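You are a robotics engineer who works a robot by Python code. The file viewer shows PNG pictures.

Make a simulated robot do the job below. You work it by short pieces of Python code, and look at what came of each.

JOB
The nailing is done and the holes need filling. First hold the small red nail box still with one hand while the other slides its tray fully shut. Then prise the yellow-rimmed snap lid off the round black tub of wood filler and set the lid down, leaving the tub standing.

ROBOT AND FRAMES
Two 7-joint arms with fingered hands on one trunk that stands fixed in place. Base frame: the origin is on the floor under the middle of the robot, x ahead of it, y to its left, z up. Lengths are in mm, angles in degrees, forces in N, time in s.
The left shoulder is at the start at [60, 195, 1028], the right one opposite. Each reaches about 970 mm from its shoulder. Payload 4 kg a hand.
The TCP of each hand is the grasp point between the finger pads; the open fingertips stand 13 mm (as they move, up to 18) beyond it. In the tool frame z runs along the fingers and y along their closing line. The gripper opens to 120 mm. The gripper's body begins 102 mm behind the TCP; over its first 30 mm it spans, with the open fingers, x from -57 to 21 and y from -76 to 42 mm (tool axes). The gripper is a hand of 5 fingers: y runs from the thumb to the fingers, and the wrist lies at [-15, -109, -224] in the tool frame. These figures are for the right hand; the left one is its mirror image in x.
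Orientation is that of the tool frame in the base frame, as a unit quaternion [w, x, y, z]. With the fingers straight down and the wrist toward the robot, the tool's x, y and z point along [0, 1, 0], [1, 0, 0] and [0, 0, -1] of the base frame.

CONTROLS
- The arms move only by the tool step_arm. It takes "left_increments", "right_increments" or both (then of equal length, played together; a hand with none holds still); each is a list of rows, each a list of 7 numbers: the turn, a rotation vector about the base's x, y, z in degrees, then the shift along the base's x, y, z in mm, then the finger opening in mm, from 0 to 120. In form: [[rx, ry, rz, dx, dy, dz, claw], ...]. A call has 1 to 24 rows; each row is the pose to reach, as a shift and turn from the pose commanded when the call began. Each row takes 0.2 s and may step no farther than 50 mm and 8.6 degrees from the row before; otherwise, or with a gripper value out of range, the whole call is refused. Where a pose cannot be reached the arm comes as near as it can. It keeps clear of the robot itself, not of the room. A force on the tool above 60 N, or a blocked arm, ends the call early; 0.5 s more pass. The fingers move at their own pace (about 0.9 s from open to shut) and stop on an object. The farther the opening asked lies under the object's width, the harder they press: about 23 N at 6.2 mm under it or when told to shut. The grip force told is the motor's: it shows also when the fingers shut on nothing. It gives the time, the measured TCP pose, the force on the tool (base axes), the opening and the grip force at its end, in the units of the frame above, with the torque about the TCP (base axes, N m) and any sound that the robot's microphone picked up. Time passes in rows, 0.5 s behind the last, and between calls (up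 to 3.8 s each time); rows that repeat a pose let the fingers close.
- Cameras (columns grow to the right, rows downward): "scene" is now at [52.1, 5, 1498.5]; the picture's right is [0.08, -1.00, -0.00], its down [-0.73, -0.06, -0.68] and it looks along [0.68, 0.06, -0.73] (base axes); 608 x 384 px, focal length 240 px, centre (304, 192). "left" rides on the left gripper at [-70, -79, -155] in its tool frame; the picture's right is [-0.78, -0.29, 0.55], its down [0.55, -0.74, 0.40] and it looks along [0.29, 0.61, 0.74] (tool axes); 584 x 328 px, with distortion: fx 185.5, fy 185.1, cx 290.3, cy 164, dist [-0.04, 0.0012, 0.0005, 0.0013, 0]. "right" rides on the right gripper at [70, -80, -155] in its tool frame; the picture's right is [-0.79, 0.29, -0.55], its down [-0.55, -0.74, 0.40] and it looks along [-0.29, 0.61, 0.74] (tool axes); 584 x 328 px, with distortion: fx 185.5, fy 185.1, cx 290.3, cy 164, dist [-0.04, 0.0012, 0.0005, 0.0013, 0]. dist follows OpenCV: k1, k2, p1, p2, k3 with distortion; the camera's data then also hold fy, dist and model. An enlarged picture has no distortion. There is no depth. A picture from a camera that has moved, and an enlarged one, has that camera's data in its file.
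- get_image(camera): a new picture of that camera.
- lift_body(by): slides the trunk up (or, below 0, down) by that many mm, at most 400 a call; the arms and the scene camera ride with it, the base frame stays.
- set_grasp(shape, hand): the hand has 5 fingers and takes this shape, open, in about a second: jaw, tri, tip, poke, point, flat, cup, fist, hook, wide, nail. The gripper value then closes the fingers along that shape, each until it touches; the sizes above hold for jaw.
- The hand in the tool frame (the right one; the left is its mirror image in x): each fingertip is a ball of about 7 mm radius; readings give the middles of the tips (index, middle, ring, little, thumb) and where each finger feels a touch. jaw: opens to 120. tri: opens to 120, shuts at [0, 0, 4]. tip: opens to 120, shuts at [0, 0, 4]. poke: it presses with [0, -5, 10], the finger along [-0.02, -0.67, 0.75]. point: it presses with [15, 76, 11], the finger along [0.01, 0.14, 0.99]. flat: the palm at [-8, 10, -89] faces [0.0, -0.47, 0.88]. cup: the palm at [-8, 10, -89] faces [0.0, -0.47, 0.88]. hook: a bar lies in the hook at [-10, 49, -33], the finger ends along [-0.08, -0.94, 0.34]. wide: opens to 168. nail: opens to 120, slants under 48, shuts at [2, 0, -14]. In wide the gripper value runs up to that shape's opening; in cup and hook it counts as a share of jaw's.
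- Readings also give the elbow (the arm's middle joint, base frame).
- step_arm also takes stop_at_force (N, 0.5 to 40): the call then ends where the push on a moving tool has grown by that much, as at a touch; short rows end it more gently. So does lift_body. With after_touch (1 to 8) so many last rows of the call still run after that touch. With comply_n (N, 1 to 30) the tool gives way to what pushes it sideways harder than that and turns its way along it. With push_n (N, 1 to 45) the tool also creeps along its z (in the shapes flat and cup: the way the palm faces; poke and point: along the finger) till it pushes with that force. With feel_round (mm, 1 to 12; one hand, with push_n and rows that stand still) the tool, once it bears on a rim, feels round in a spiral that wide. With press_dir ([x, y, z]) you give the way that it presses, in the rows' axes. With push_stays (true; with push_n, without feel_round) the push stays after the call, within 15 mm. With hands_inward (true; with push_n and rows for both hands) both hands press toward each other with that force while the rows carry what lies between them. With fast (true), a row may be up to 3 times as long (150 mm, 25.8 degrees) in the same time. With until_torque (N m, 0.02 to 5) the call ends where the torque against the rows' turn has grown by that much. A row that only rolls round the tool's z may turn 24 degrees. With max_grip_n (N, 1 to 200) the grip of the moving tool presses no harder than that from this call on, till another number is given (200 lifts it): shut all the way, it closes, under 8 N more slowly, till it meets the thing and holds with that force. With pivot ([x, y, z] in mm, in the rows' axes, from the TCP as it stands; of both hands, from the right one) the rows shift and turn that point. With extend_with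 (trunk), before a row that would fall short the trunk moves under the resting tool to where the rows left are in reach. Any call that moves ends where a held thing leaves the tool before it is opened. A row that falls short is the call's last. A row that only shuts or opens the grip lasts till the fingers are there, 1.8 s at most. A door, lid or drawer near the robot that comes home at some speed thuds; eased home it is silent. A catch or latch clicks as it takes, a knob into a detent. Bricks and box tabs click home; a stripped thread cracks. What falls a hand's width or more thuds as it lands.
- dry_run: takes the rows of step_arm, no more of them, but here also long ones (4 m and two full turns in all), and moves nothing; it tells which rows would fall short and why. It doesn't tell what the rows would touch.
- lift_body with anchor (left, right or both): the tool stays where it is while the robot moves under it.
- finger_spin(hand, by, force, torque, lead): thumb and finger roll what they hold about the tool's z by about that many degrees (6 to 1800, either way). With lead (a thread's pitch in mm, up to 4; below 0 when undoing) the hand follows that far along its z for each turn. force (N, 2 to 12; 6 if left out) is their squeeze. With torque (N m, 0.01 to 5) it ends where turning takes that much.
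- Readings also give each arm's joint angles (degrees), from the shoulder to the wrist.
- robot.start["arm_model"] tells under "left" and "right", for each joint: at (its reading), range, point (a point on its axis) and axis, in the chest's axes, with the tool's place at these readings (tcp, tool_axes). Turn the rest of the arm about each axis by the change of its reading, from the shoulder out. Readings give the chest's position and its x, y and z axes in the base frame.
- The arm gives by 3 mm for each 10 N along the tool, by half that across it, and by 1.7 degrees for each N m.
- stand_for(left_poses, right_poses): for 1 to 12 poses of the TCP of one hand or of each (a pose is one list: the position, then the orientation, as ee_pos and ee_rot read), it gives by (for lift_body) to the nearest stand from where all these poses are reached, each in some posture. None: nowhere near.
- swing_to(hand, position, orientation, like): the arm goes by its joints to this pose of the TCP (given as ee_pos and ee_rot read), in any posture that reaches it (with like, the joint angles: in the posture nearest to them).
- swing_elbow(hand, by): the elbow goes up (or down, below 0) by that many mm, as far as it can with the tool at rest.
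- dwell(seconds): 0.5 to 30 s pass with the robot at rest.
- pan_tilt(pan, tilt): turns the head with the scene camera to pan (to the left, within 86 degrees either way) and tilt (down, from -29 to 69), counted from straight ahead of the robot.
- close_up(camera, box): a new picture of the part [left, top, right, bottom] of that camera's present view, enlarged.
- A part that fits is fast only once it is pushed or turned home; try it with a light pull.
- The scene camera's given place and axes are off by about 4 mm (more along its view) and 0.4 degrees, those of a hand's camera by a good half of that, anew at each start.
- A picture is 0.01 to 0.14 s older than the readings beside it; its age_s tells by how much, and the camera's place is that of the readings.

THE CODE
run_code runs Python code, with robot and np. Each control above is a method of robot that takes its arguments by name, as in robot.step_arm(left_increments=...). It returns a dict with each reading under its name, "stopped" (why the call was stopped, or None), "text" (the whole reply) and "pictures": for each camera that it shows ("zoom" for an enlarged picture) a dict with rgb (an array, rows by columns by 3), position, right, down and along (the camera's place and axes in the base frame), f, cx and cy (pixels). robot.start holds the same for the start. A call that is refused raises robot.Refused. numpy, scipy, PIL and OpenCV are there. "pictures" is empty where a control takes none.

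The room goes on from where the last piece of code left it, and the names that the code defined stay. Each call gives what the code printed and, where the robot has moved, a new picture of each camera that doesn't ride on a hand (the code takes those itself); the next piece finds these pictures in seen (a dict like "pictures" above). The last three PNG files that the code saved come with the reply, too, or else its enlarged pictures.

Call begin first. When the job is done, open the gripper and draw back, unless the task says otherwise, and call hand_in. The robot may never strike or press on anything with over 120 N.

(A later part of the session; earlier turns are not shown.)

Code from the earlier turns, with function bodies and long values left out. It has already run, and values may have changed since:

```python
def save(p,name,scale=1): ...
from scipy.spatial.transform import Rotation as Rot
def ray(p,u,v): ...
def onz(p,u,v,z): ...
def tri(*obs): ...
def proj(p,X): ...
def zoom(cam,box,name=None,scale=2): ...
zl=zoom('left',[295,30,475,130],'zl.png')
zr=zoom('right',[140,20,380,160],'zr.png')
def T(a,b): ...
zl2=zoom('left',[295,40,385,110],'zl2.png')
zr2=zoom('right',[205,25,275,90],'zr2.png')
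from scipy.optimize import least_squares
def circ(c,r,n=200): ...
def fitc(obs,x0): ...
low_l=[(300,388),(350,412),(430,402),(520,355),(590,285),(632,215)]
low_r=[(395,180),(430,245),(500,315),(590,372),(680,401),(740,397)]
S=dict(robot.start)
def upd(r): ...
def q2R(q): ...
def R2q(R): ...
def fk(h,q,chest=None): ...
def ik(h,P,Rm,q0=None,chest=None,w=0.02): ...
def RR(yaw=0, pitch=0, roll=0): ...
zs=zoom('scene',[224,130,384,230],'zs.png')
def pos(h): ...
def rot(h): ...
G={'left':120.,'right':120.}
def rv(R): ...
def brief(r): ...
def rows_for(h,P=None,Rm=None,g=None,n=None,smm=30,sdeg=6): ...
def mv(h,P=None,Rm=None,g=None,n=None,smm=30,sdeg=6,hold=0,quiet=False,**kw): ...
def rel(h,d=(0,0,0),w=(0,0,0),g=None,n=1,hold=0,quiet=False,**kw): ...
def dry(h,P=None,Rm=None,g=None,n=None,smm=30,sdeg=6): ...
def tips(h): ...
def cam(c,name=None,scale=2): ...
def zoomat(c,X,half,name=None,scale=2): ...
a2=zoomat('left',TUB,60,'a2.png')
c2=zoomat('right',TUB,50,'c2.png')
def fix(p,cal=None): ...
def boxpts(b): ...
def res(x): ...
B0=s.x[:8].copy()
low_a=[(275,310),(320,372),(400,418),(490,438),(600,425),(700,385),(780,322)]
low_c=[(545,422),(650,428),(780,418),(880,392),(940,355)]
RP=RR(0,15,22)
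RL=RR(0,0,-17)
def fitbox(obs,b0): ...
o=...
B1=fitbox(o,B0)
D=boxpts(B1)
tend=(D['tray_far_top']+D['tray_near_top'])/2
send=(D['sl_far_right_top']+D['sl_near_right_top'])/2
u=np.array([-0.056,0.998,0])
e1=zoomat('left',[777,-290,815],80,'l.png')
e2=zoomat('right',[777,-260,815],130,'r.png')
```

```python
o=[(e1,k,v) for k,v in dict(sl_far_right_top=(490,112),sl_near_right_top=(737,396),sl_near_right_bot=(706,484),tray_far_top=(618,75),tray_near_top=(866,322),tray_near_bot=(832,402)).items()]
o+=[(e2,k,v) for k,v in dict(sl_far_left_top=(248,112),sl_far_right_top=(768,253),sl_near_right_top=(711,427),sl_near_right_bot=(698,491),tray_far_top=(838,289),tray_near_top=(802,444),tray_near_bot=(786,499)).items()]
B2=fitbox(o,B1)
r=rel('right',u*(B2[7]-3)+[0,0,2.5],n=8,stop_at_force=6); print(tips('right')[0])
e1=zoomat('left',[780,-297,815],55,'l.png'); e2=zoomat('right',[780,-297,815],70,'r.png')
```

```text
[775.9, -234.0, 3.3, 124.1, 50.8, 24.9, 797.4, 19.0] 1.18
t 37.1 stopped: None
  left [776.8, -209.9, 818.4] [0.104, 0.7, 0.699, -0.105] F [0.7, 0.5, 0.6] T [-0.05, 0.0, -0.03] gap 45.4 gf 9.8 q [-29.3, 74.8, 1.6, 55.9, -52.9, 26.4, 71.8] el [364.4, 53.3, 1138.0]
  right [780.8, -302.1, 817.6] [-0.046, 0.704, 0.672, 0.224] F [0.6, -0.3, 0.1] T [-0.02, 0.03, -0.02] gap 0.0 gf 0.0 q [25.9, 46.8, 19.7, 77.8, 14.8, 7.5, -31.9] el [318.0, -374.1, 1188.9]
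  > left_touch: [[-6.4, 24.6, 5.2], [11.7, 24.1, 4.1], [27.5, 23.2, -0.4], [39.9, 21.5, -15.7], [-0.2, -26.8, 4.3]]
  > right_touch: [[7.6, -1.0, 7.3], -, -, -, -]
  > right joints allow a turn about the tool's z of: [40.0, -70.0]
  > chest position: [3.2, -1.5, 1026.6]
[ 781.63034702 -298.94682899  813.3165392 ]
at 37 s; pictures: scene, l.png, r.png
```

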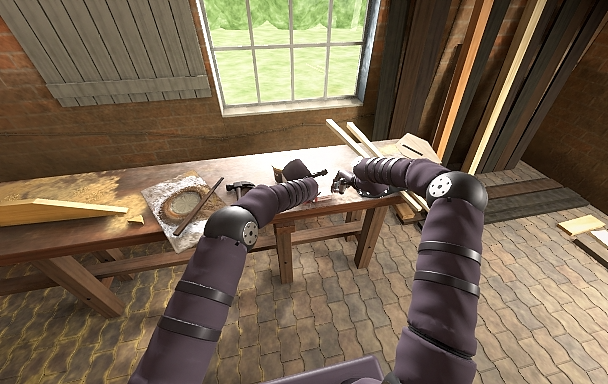

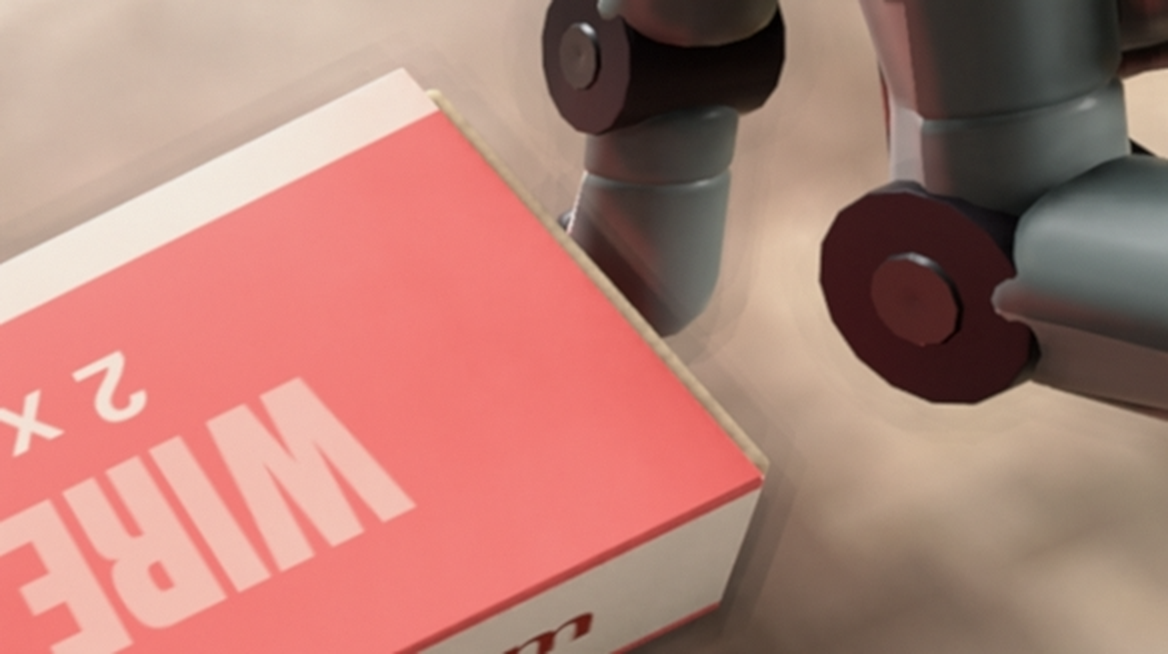

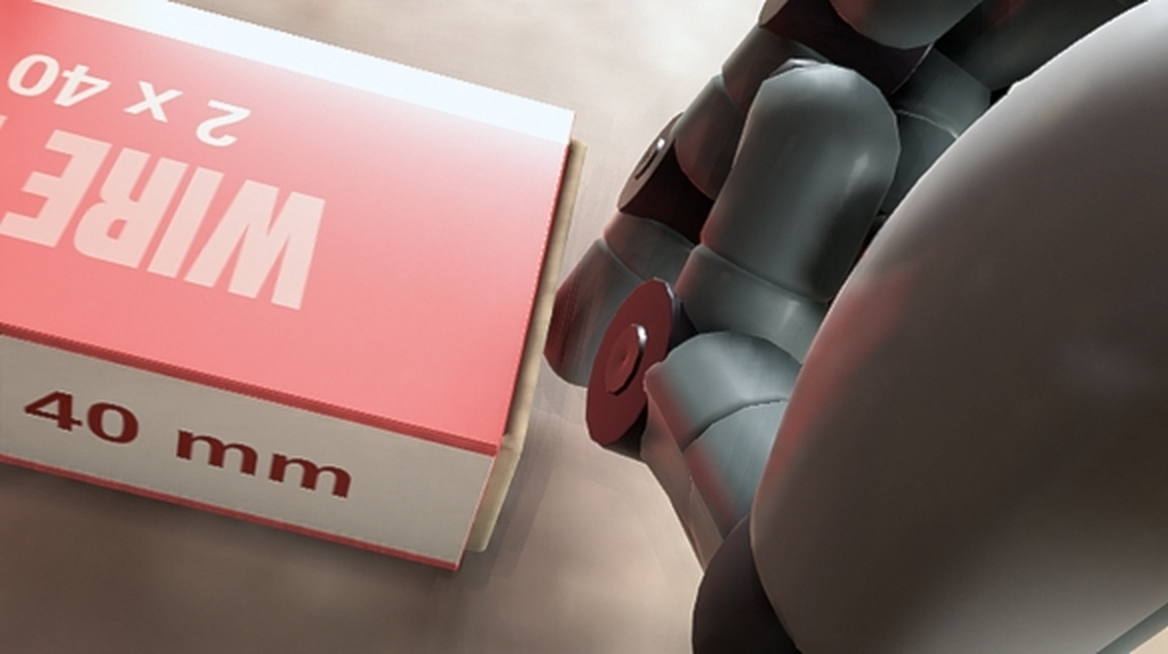

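```python
q=fix(e2); a=onz(q,500/2,450/2,822.3); b=onz(q,520/2,447/2,821); print(a,b)
r=rel('right',u*2.2,n=3,stop_at_force=4); print(tips('right')[0])
e1=zoomat('left',[780,-297,815],55,'l.png'); e2=zoomat('right',[780,-297,815],70,'r.png')
```

```text
[ 753.82420876 -296.50877758  822.3       ] [ 755.66832786 -298.4796988   821.        ]
t 37.8 stopped: None
  left [776.8, -209.9, 818.4] [0.104, 0.7, 0.699, -0.105] F [-0.2, -0.5, 0.5] T [-0.05, -0.01, 0.01] gap 45.4 gf 9.7 q [-29.3, 74.8, 1.6, 55.9, -52.9, 26.4, 71.8] el [364.4, 53.3, 1138.0]
  right [781.0, -302.0, 819.1] [-0.046, 0.704, 0.672, 0.224] F [-0.9, -0.1, 0.1] T [-0.02, -0.03, -0.01] gap 0.0 gf 0.1 q [25.8, 46.8, 19.5, 77.8, 14.8, 7.5, -31.8] el [318.4, -373.8, 1191.9]
  > left_touch: [[-5.7, 24.8, 5.0], [10.8, 24.0, 4.2], [26.5, 24.0, -0.8], [39.8, 22.7, -15.8], [-0.1, -26.8, 4.5]]
  > right_touch: [[6.4, -0.8, 8.6], -, -, -, -]
  > right joints allow a turn about the tool's z of: [40.0, -70.0]
  > chest position: [3.2, -1.5, 1026.6]
[ 782.15427757 -299.51568637  814.07647245]
at 38 s; pictures: scene, l.png, r.png
```

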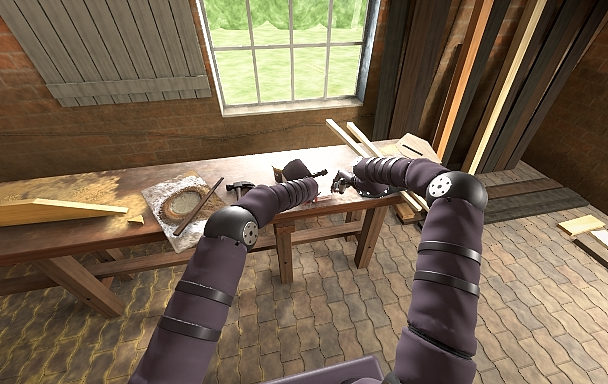

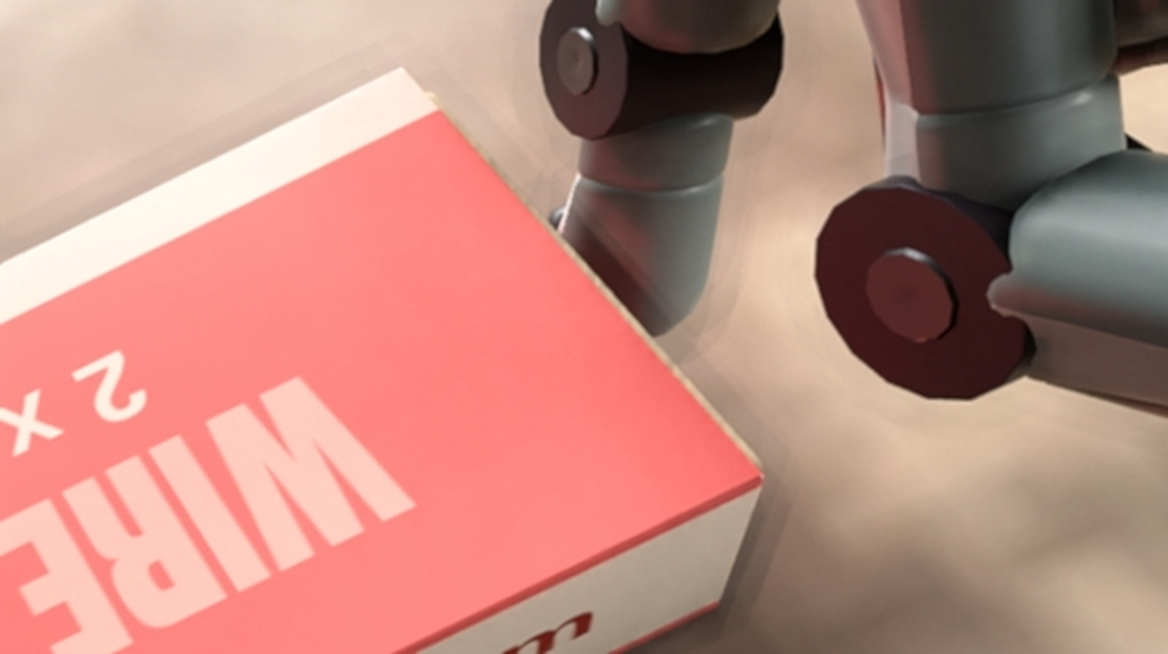

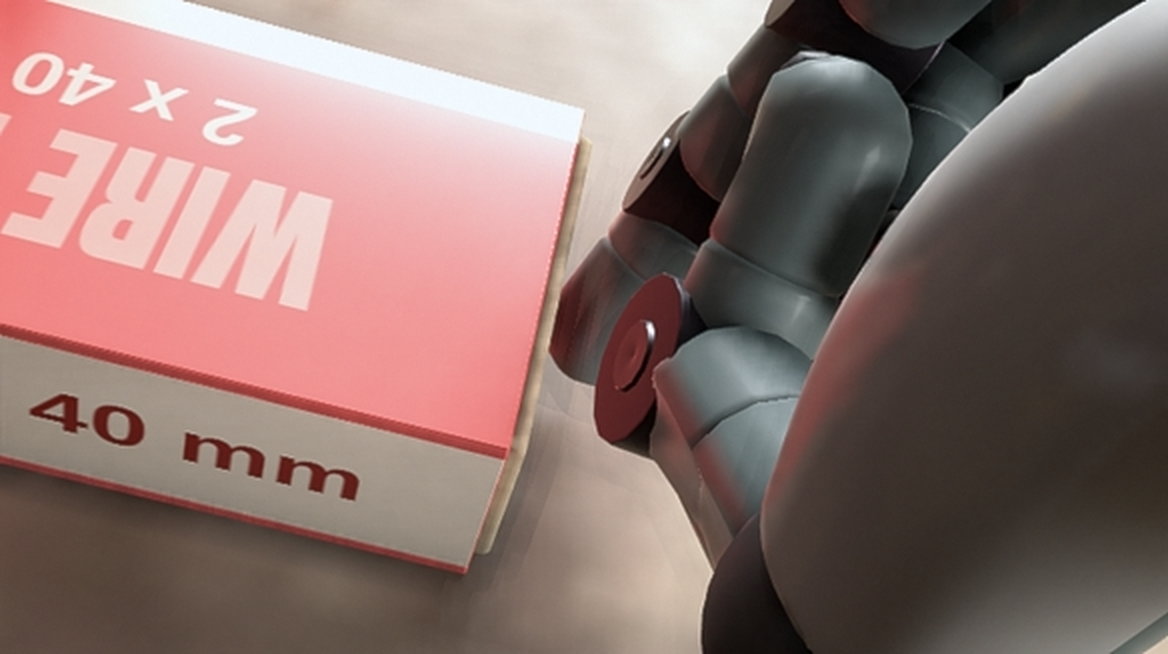

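```python
r=rel('right',u*1.8,n=3,hold=2,stop_at_force=4); print(tips('right')[0])
e1=zoomat('left',[780,-297,815],55,'l.png'); e2=zoomat('right',[780,-297,815],70,'r.png')
```

```text
t 39.0 stopped: None
  left [776.9, -209.8, 818.3] [0.104, 0.7, 0.699, -0.105] F [0.1, 1.0, 0.2] T [-0.04, -0.03, -0.01] gap 45.3 gf 10.3 q [-29.3, 74.8, 1.6, 55.9, -52.9, 26.4, 71.8] el [364.4, 53.3, 1138.0]
  right [781.0, -299.7, 818.1] [-0.046, 0.704, 0.672, 0.224] F [0.1, -0.4, 0.0] T [-0.02, -0.01, 0.01] gap 0.0 gf 0.0 q [25.4, 46.8, 19.3, 78.1, 14.9, 7.1, -31.6] el [319.0, -370.1, 1191.3]
  > left_mean force: [-0.12, 0.73, 0.45]
  > left_touch: [[-6.2, 24.8, 5.1], [10.9, 25.3, 4.0], [26.3, 22.2, 0.3], [41.2, 23.5, -14.2], [-0.3, -26.4, 4.0]]
  > right_mean force: [-0.59, -0.53, -0.26]
  > right_touch: [[6.2, -0.8, 7.3], -, -, -, -]
  > right joints allow a turn about the tool's z of: [40.0, -70.0]
  > chest position: [3.2, -1.5, 1026.6]
[ 781.65042602 -297.51427685  814.59863451]
at 39 s; pictures: scene, l.png, r.png
```

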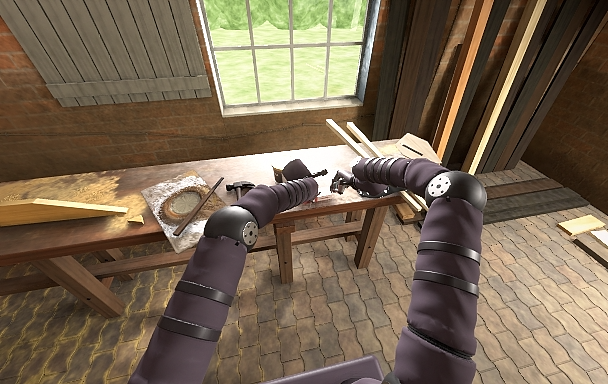

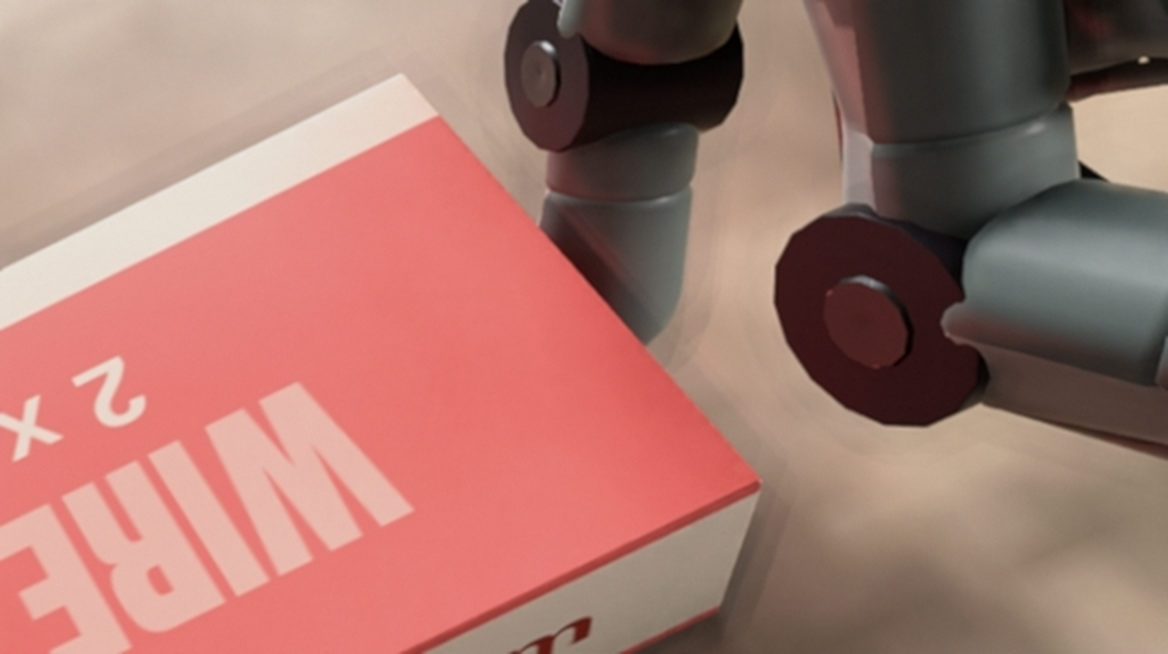

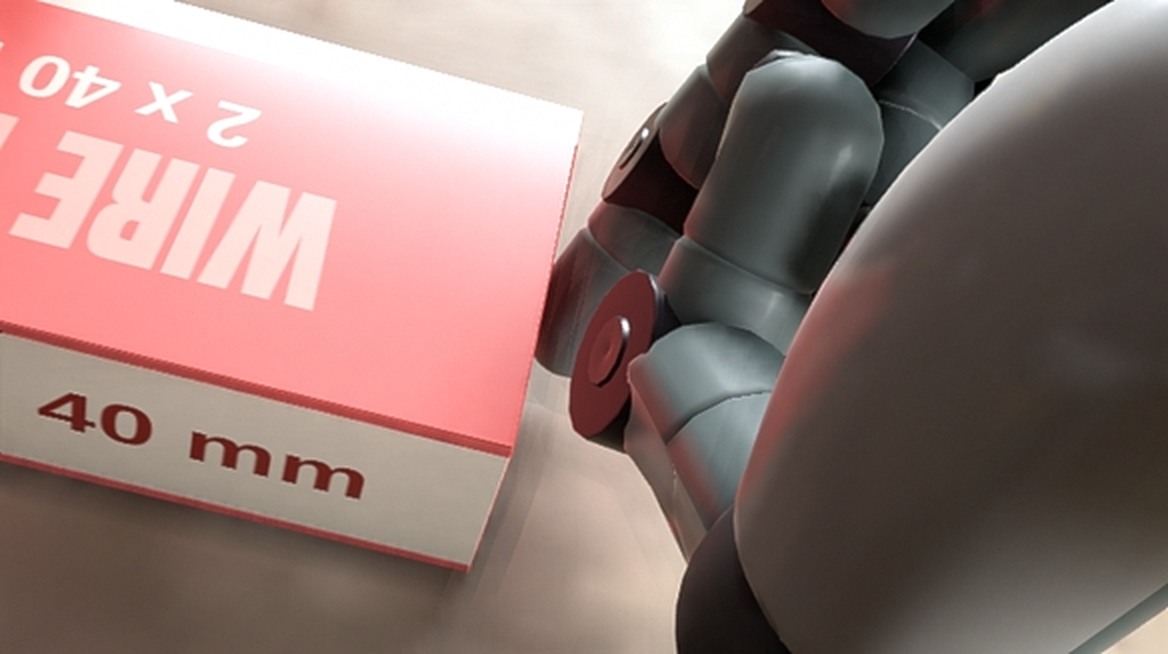

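```python
rel('right',-u*25+[0,0,3],n=2,quiet=True)
mv('right',[770,-420,930],RP)
f1=zoomat('right',[780,-297,812],40,'r.png')
```

```text
t 41.6 stopped: None
  left [776.9, -210.0, 818.3] [0.104, 0.7, 0.699, -0.105] F [0.0, 0.0, 1.1] T [-0.02, 0.02, -0.01] gap 45.3 gf 10.4 q [-29.3, 74.8, 1.6, 55.9, -52.9, 26.4, 71.8] el [364.4, 53.3, 1138.0]
  right [769.4, -420.0, 926.3] [-0.04, 0.707, 0.67, 0.223] F [0.2, 0.2, -0.2] T [0.01, 0.02, 0.01] gap 0.0 gf 0.1 q [32.0, 39.7, 20.5, 66.5, 11.6, 26.7, -29.0] el [281.9, -398.3, 1219.2]
  > left_touch: [[-6.2, 24.9, 4.6], [11.0, 23.7, 3.7], [27.2, 23.3, 0.8], [39.6, 21.5, -15.1], [-0.2, -26.5, 3.6]]
  > right joints allow a turn about the tool's z of: [100.0, -50.0]
  > chest position: [3.1, -1.8, 1026.6]
at 42 s; pictures: scene, r.png
```

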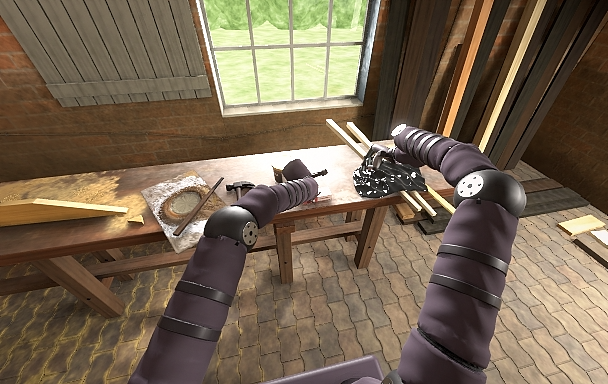

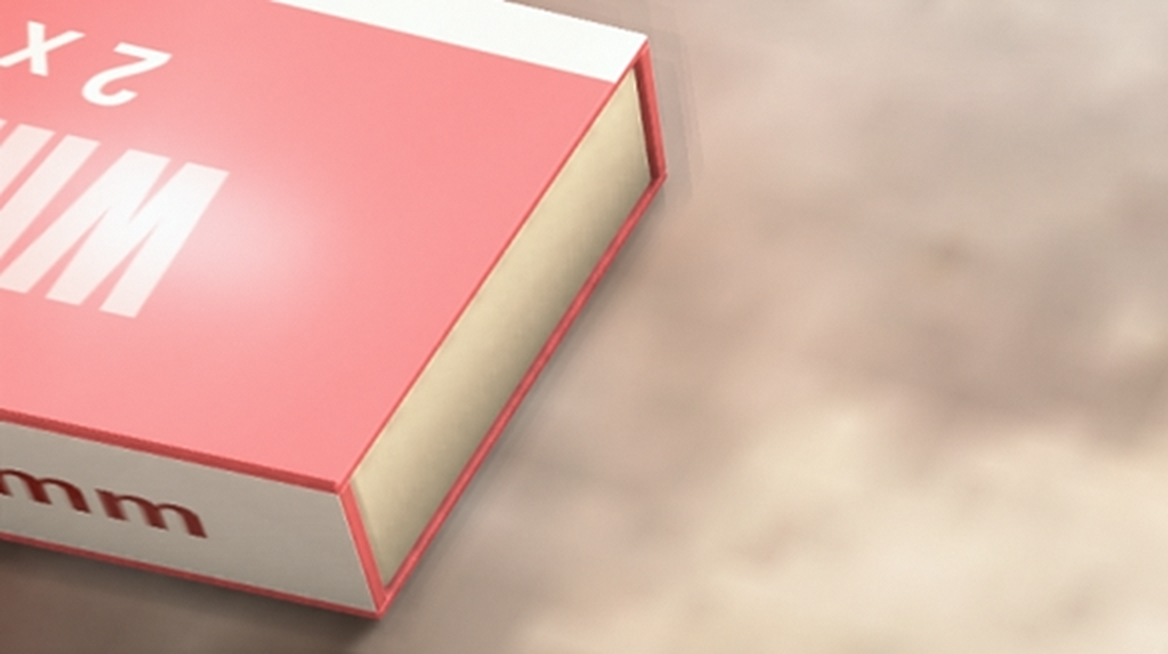

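```python
rel('left',g=58,n=1,hold=1,quiet=True)
rel('left',g=80,n=1,hold=2,quiet=True)
mv('left',[770,-205,950],RL,smm=20,quiet=True)
mv('left',[760,-20,985],RR(0,0,-22))
g1=zoomat('left',[777,-230,815],60,'l.png'); g2=zoomat('left',[934,-129,860],70,'l2.png'); g3=zoomat('right',[934,-129,850],45,'r.png')
```

```text
t 48.0 stopped: None
  left [758.9, -21.5, 985.3] [0.136, 0.693, 0.695, -0.134] F [-0.3, -0.4, -0.2] T [0.02, 0.01, 0.0] gap 81.2 gf 0.1 q [-12.4, 42.5, 12.6, 80.4, -42.9, 27.3, 53.1] el [319.6, 215.4, 1271.7]
  right [769.7, -420.0, 926.7] [-0.041, 0.706, 0.67, 0.224] F [0.0, -0.1, 0.7] T [-0.01, -0.03, -0.01] gap 0.0 gf 0.1 q [32.1, 39.9, 20.6, 66.2, 11.6, 26.9, -29.2] el [281.9, -398.3, 1219.2]
  > left joints allow a turn about the tool's z of: [80.0, -70.0]
  > chest position: [3.0, -0.9, 1028.8]
at 48 s; pictures: scene, l.png, l2.png, r.png
```

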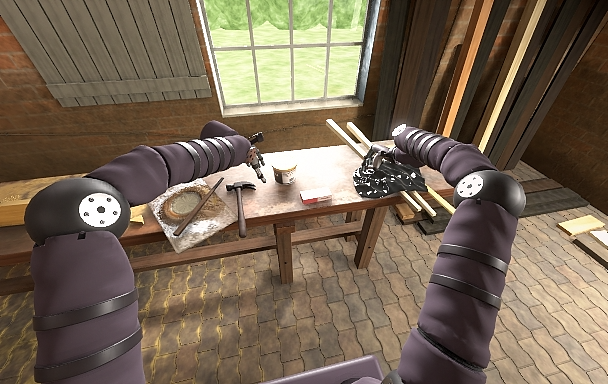

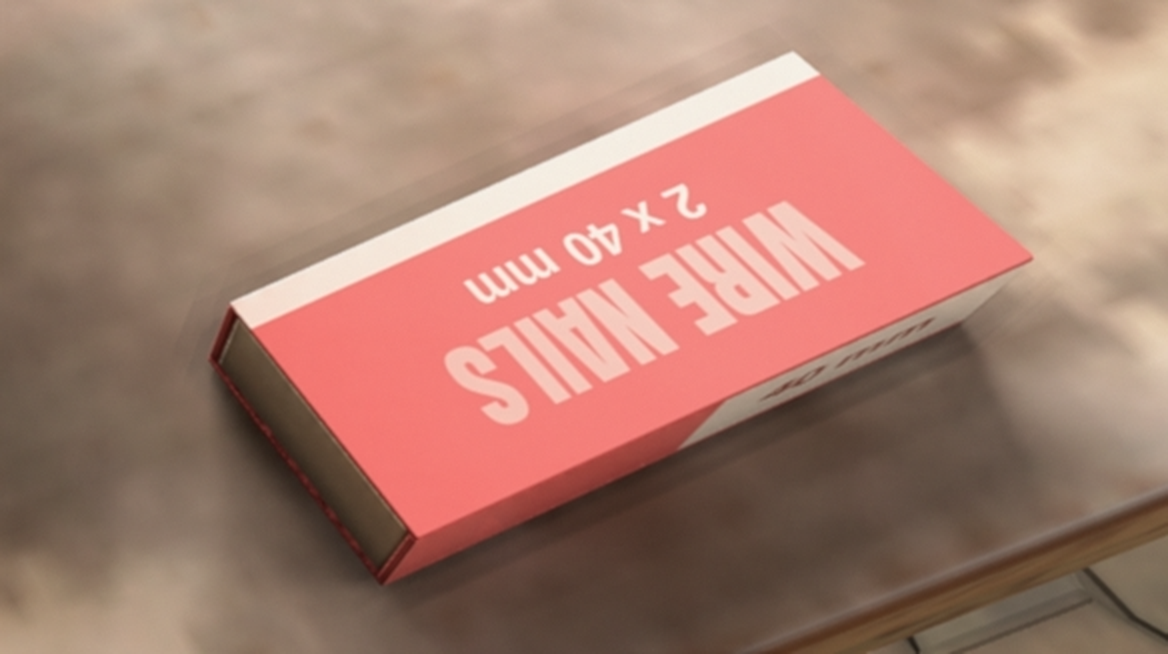

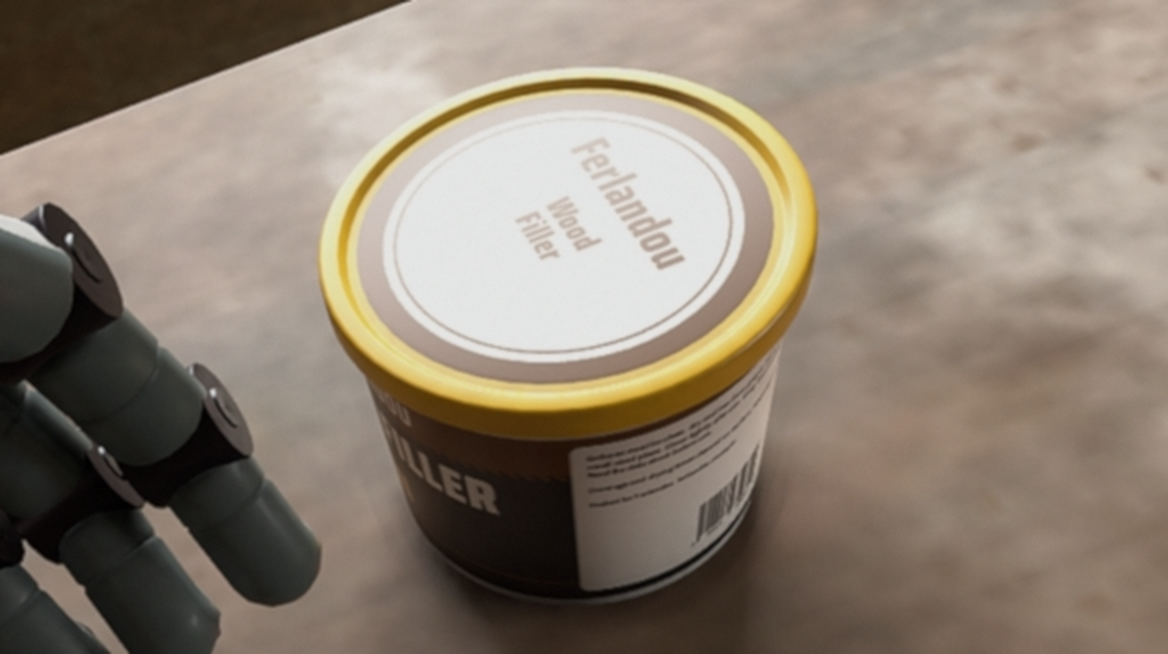

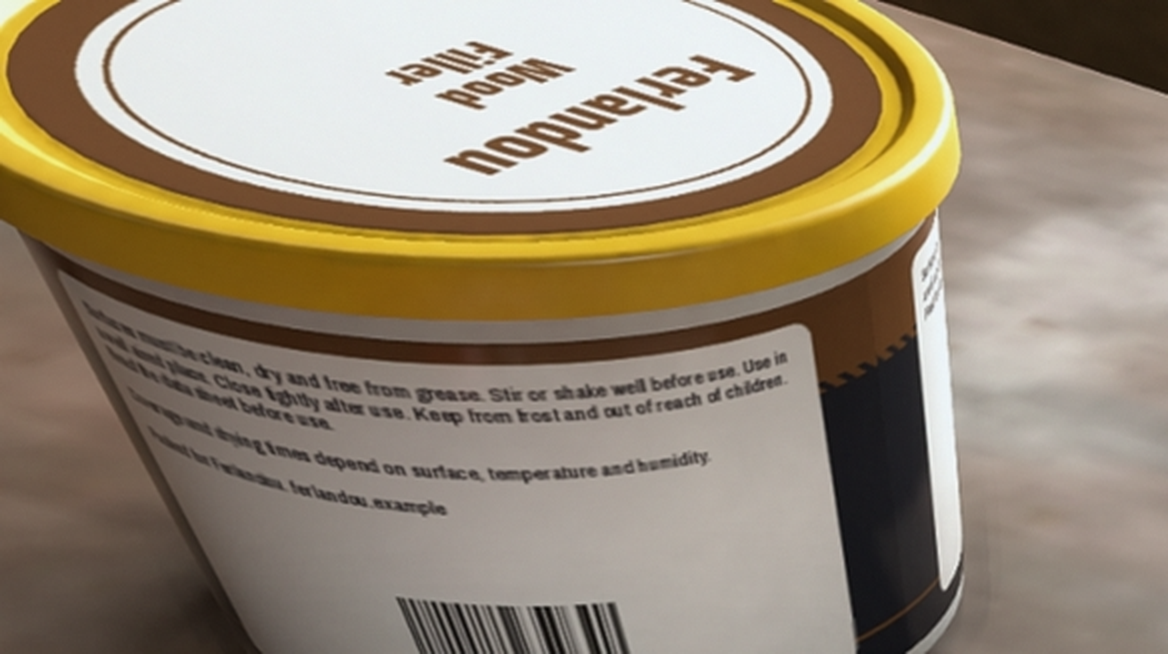

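```python
low_g=[(332,322),(375,380),(450,422),(540,440),(640,426),(730,382),(790,320)]
low_g3=[(30,238),(150,285),(300,312),(480,322),(650,306),(800,276),(900,237)]
bot_g=[(440,560),(500,590),(580,603),(660,585),(735,530)]
print(fitc([(fix(zl2),low_l),(fix(zr2),low_r),(fix(a2),low_a),(fix(c2),low_c),(fix(g2),low_g),(fix(g3),low_g3)],[934,-129,880,57]))
for n,(u_,v) in dict(e1=(170,675),e2=(1200,527),claw=(245,460),claw2=(242,432),head=(18,440),handle=(135,700),hh=(112,450)).items(): print(n,onz(fix(zs),u_/2,v/2,801 if n[0]=='e' else 812).round())
print('claw',tri((fix(zs),245/2,461/2),(fix(zr),218/2,136/2),(fix(zl),80/2,635/2)))
def RLs(yaw,pitch,roll):
    B=np.array([[0,0,-1],[0,1,0],[1,0,0.]]).T
    return Rot.from_euler('ZYX',[yaw,pitch,roll],degrees=True).as_matrix()@B
print(RLs(-46,20,8).round(2))
ch=np.array(S['chest position'])
for dz in(0,-60,-120):
  for yaw in(-40,-46):
    Rm=RLs(yaw,20,8); P=np.array([934,-129,842.])-Rm@[0,0,0]
    q,a,b=ik('left',P,Rm,chest=ch+[0,0,dz]); print(dz,yaw,q,a,b,fk('left',q,ch+[0,0,dz])[2][[3,5]].round().tolist())
for dz in(0,50):
    Rm=RLs(-46,20,8); q,a,b=ik('left',np.array([868,-115,842.]),Rm,chest=ch+[0,0,dz]); print('L',dz,q,a,b,fk('left',q,ch+[0,0,dz])[2][[3,5]].round().tolist())
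    for yaw in(-20,-32):
        Rm=RR(yaw,1.5,12); q,a,b=ik('right',np.array([868,-111,887.]),Rm,chest=ch+[0,0,dz]); print('R',dz,yaw,q,a,b,fk('right',q,ch+[0,0,dz])[2][[3,5]].round().tolist())
```

```text
(array([ 933.9, -128.8,  879.3,   56. ]), array([ 0.7,  0.5,  0.7,  0.7, -0.6,  0.1,  0.3, -0.9, -2.4, -2.5, -1.2,
        0.5,  1.5,  0.1, -0.4,  0. , -0.9, -1. ,  0.3,  2.3,  0.4, -1.1,
       -0.7,  0.1,  0.1, -1.6, -2.2, -1.2, -0.9, -0.5,  0.9,  2.8,  3.1,
        2.3,  1.5, -0.5, -0.5,  0.3]))
e1 [714.  58. 801.]
e2 [ 708. -508.  801.]
claw [860.   9. 812.]
claw2 [885.   9. 812.]
head [904. 136. 812.]
handle [690.  75. 812.]
hh [884.  83. 812.]
claw (array([873.7,   9.7, 799.5]), [0.3, 0.2, 0.4])
[[-0.14  0.75  0.65]
 [ 0.34  0.65 -0.68]
 [-0.93  0.13 -0.34]]
0 -40 [-10.7  93.8  40.8  25.4  28.7 -30.6 -13.5] 0.0 0.0 [[401.0, 93.0, 1011.0], [698.0, -67.0, 891.0]]
0 -46 [-11.2  91.6  29.8  26.3  32.4 -22.5  -7.5] 0.1 0.0 [[403.0, 99.0, 1019.0], [705.0, -44.0, 891.0]]
-60 -40 [-11.3  85.9  35.9  31.4  38.7 -32.1 -17.2] 0.0 0.0 [[404.0, 108.0, 996.0], [697.0, -68.0, 891.0]]
-60 -46 [-12.2  83.8  25.3  31.9  43.4 -22.9 -12.7] 0.1 0.0 [[404.0, 111.0, 1004.0], [705.0, -43.0, 890.0]]
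-120 -40 [-11.2  80.7  38.2  33.2  45.5 -32.8 -25.6] 0.0 0.0 [[403.0, 119.0, 967.0], [697.0, -68.0, 890.0]]
-120 -46 [-11.   78.7  30.6  33.5  51.9 -23.5 -25.9] 0.1 0.0 [[404.0, 127.0, 974.0], [705.0, -43.0, 890.0]]
L 0 [-17.5  75.9   6.5  61.1  26.8 -37.7  26.6] 0.0 0.0 [[395.0, 109.0, 1113.0], [639.0, -29.0, 890.0]]
R 0 -20 [-22.7  68.7 -28.8  46.7  -8.2  33.1  42.2] 0.0 0.0 [[383.0, -120.0, 1160.0], [740.0, -129.0, 1099.0]]
R 0 -32 [-26.7  72.2 -36.7  45.8  -9.7  36.9  58.7] 0.0 0.0 [[380.0, -95.0, 1150.0], [739.0, -102.0, 1100.0]]
L 50 [-14.1  82.2  10.6  57.4  21.2 -39.9  26.8] 0.0 0.0 [[404.0, 111.0, 1122.0], [639.0, -30.0, 890.0]]
R 50 -20 [-22.6  73.  -32.   47.5  -3.8  28.5  41.4] 0.0 0.0 [[389.0, -112.0, 1187.0], [740.0, -129.0, 1099.0]]
R 50 -32 [-26.7  76.8 -40.1  46.7  -5.4  32.5  58.8] 0.0 0.0 [[385.0, -85.0, 1175.0], [739.0, -101.0, 1099.0]]
at 48 s; pictures: none, as the robot has not moved
```

```python
RG=RLs(-46,20,8)
T0=np.array([934,-129,842.])
appr=np.array([np.cos(np.radians(-46)),np.sin(np.radians(-46)),0])
Ppre=T0-110*appr+[0,0,110]
print(Ppre, rv(RG@rot('left').T))
dry('left',Ppre,RG)
r=upd(robot.set_grasp(shape='wide',hand='left')); print(r['left_fingertips'],r['left_finger_gap'])
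G['left']=140.
```

```text
[857.58757925 -49.87262196 952.        ] [-42.90707783 -23.7908593   35.38553743]
every row is in reach
left fingertips at the last pose, as now bent (base frame): [[896.0, -23.0, 960.0], [893.0, -17.0, 945.0], [889.0, -9.0, 931.0], [879.0, 8.0, 923.0], [824.0, -82.0, 942.0]]
[[-6.0, 89.1, -11.0], [10.9, 89.0, -10.4], [26.4, 86.0, -12.5], [45.2, 87.5, -32.0], [-0.4, -90.0, -14.5]] 166.3
at 49 s; pictures: scene
```

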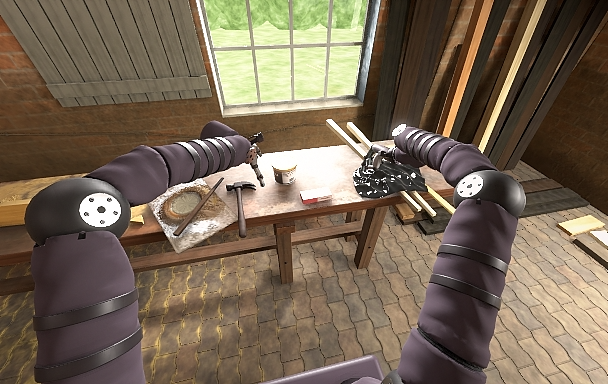

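```python
mv('left',Ppre,RG,g=135,sdeg=5)
print(S['left_fingertips'])
mv('left',T0-85*appr+[0,0,45],RG,smm=15)
print(tips('left').round())
h1=zoomat('left',[934,-129,860],150,'l.png'); h2=zoomat('right',[880,-70,850],90,'r.png'); zoomat('scene',[880,-70,850],60,'s.png')
```

```text
t 52.1 stopped: None
  left [856.6, -47.4, 950.1] [0.543, 0.374, 0.728, -0.187] F [0.1, 0.5, 1.0] T [0.02, -0.01, -0.01] gap 135.8 gf 0.0 q [-46.1, 72.5, -45.3, 78.0, 17.5, -28.3, 83.3] el [318.8, 6.8, 1182.9]
  right [769.7, -419.7, 926.7] [-0.041, 0.706, 0.67, 0.224] F [1.3, -0.4, 0.0] T [0.03, 0.01, 0.0] gap 0.0 gf 0.1 q [32.0, 39.8, 20.5, 66.3, 11.6, 26.8, -29.1] el [281.9, -398.3, 1219.2]
  > left joints allow a turn about the tool's z of: [140.0, -120.0]
  > chest position: [3.0, -1.4, 1028.7]
[[-5.9, 73.3, 0.2], [11.1, 74.5, 0.9], [26.9, 76.4, -3.8], [43.6, 76.3, -23.4], [0.1, -74.7, -3.2]]
t 53.8 stopped: None
  left [873.9, -68.8, 888.8] [0.542, 0.373, 0.729, -0.186] F [-0.4, 0.4, 0.5] T [0.03, -0.01, -0.01] gap 135.8 gf 0.0 q [-42.7, 82.0, -44.7, 68.1, 24.4, -27.9, 80.2] el [337.4, -5.8, 1127.1]
  right [769.6, -419.8, 926.8] [-0.041, 0.706, 0.67, 0.224] F [-0.1, -0.1, -0.1] T [0.02, -0.02, 0.02] gap 0.0 gf 0.1 q [32.0, 39.8, 20.5, 66.4, 11.6, 26.8, -29.1] el [281.9, -398.3, 1219.2]
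  > left joints allow a turn about the tool's z of: [110.0, -100.0]
  > chest position: [3.1, -1.4, 1028.6]
[[ 930.  -23.  904.]
 [ 929.  -17.  888.]
 [ 925.   -7.  875.]
 [ 910.   12.  866.]
 [ 816. -115.  880.]]
at 54 s; pictures: scene, l.png, r.png, s.png
```

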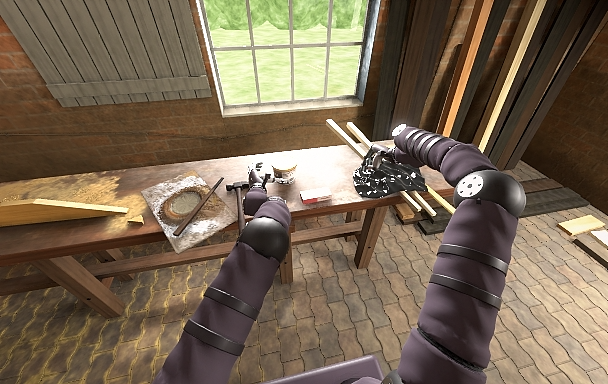

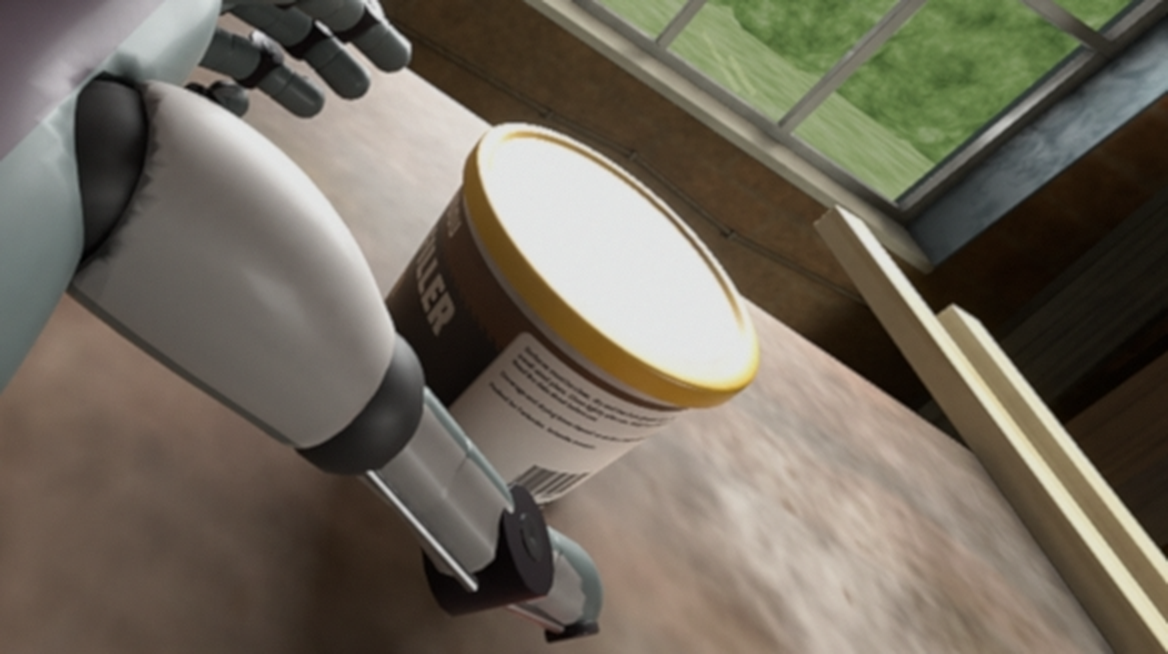

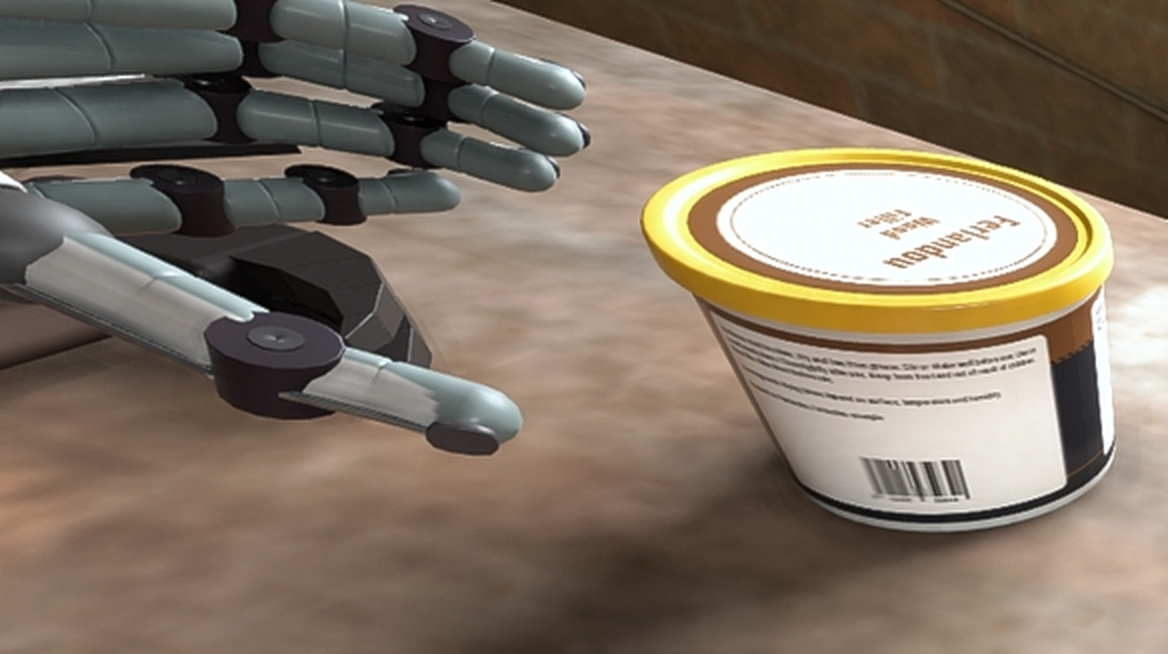

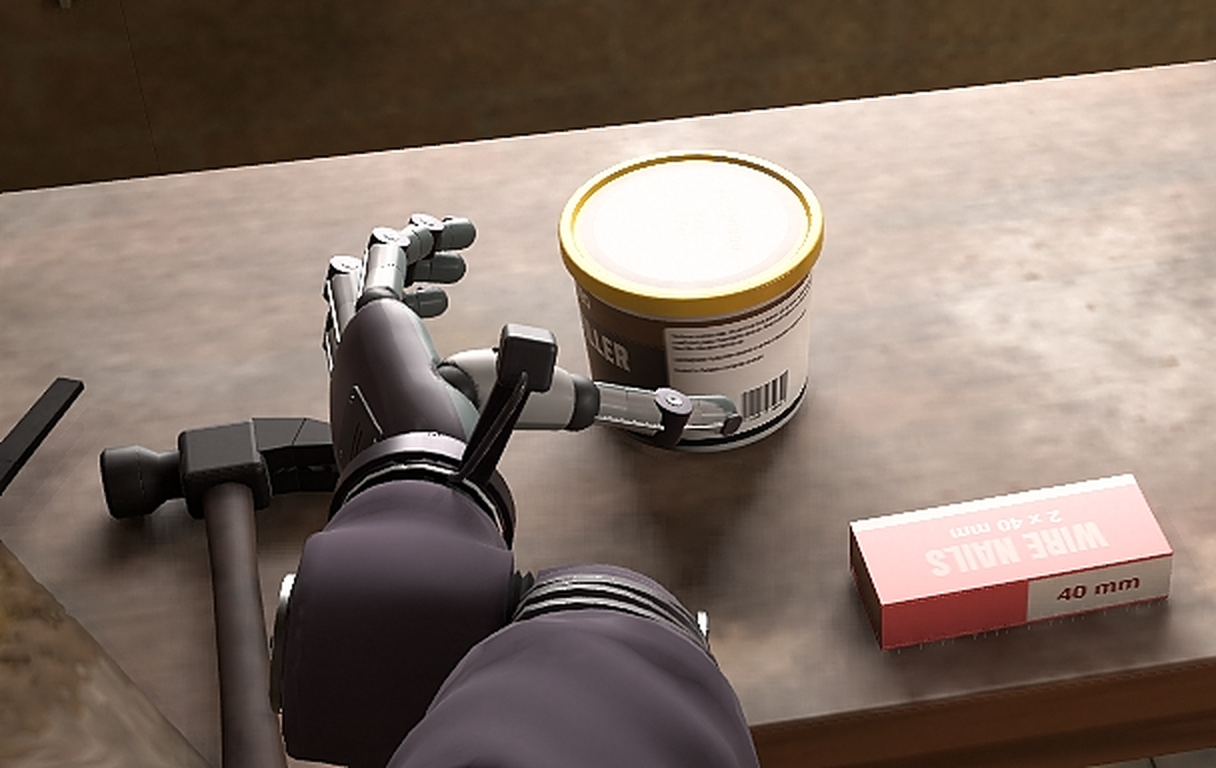

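```python
r=mv('left',T0-35*appr+[0,0,26],RG,smm=10,stop_at_force=4,quiet=True); print(r['stopped'])
if not r['stopped']:
    r=mv('left',T0+[0,0,2],RG,smm=6,stop_at_force=4,hold=1)
print(tips('left').round())
h1=zoomat('left',[934,-129,860],150,'l.png'); h2=zoomat('right',[900,-100,850],90,'r.png'); zoomat('scene',[880,-70,850],60,'s.png')
```

```text
None
t 60.1 stopped: None
  left [932.2, -129.4, 845.5] [0.541, 0.373, 0.73, -0.187] F [0.7, 0.5, -0.2] T [-0.01, -0.02, 0.02] gap 135.8 gf 0.1 q [-29.7, 97.1, -54.4, 23.9, 93.8, -8.2, 18.2] el [374.4, 36.2, 1019.1]
  right [769.7, -419.9, 926.7] [-0.041, 0.706, 0.67, 0.224] F [-0.6, 0.3, 0.0] T [0.01, 0.01, 0.0] gap 0.0 gf 0.0 q [32.0, 39.8, 20.5, 66.4, 11.6, 26.8, -29.1] el [281.9, -398.3, 1219.2]
  > left joints allow a turn about the tool's z of: [0.0, 0.0]
  > chest position: [4.4, -0.8, 1027.5]
[[ 988.  -84.  860.]
 [ 987.  -78.  845.]
 [ 983.  -68.  832.]
 [ 968.  -49.  823.]
 [ 874. -176.  837.]]
at 60 s; pictures: scene, l.png, r.png, s.png
```

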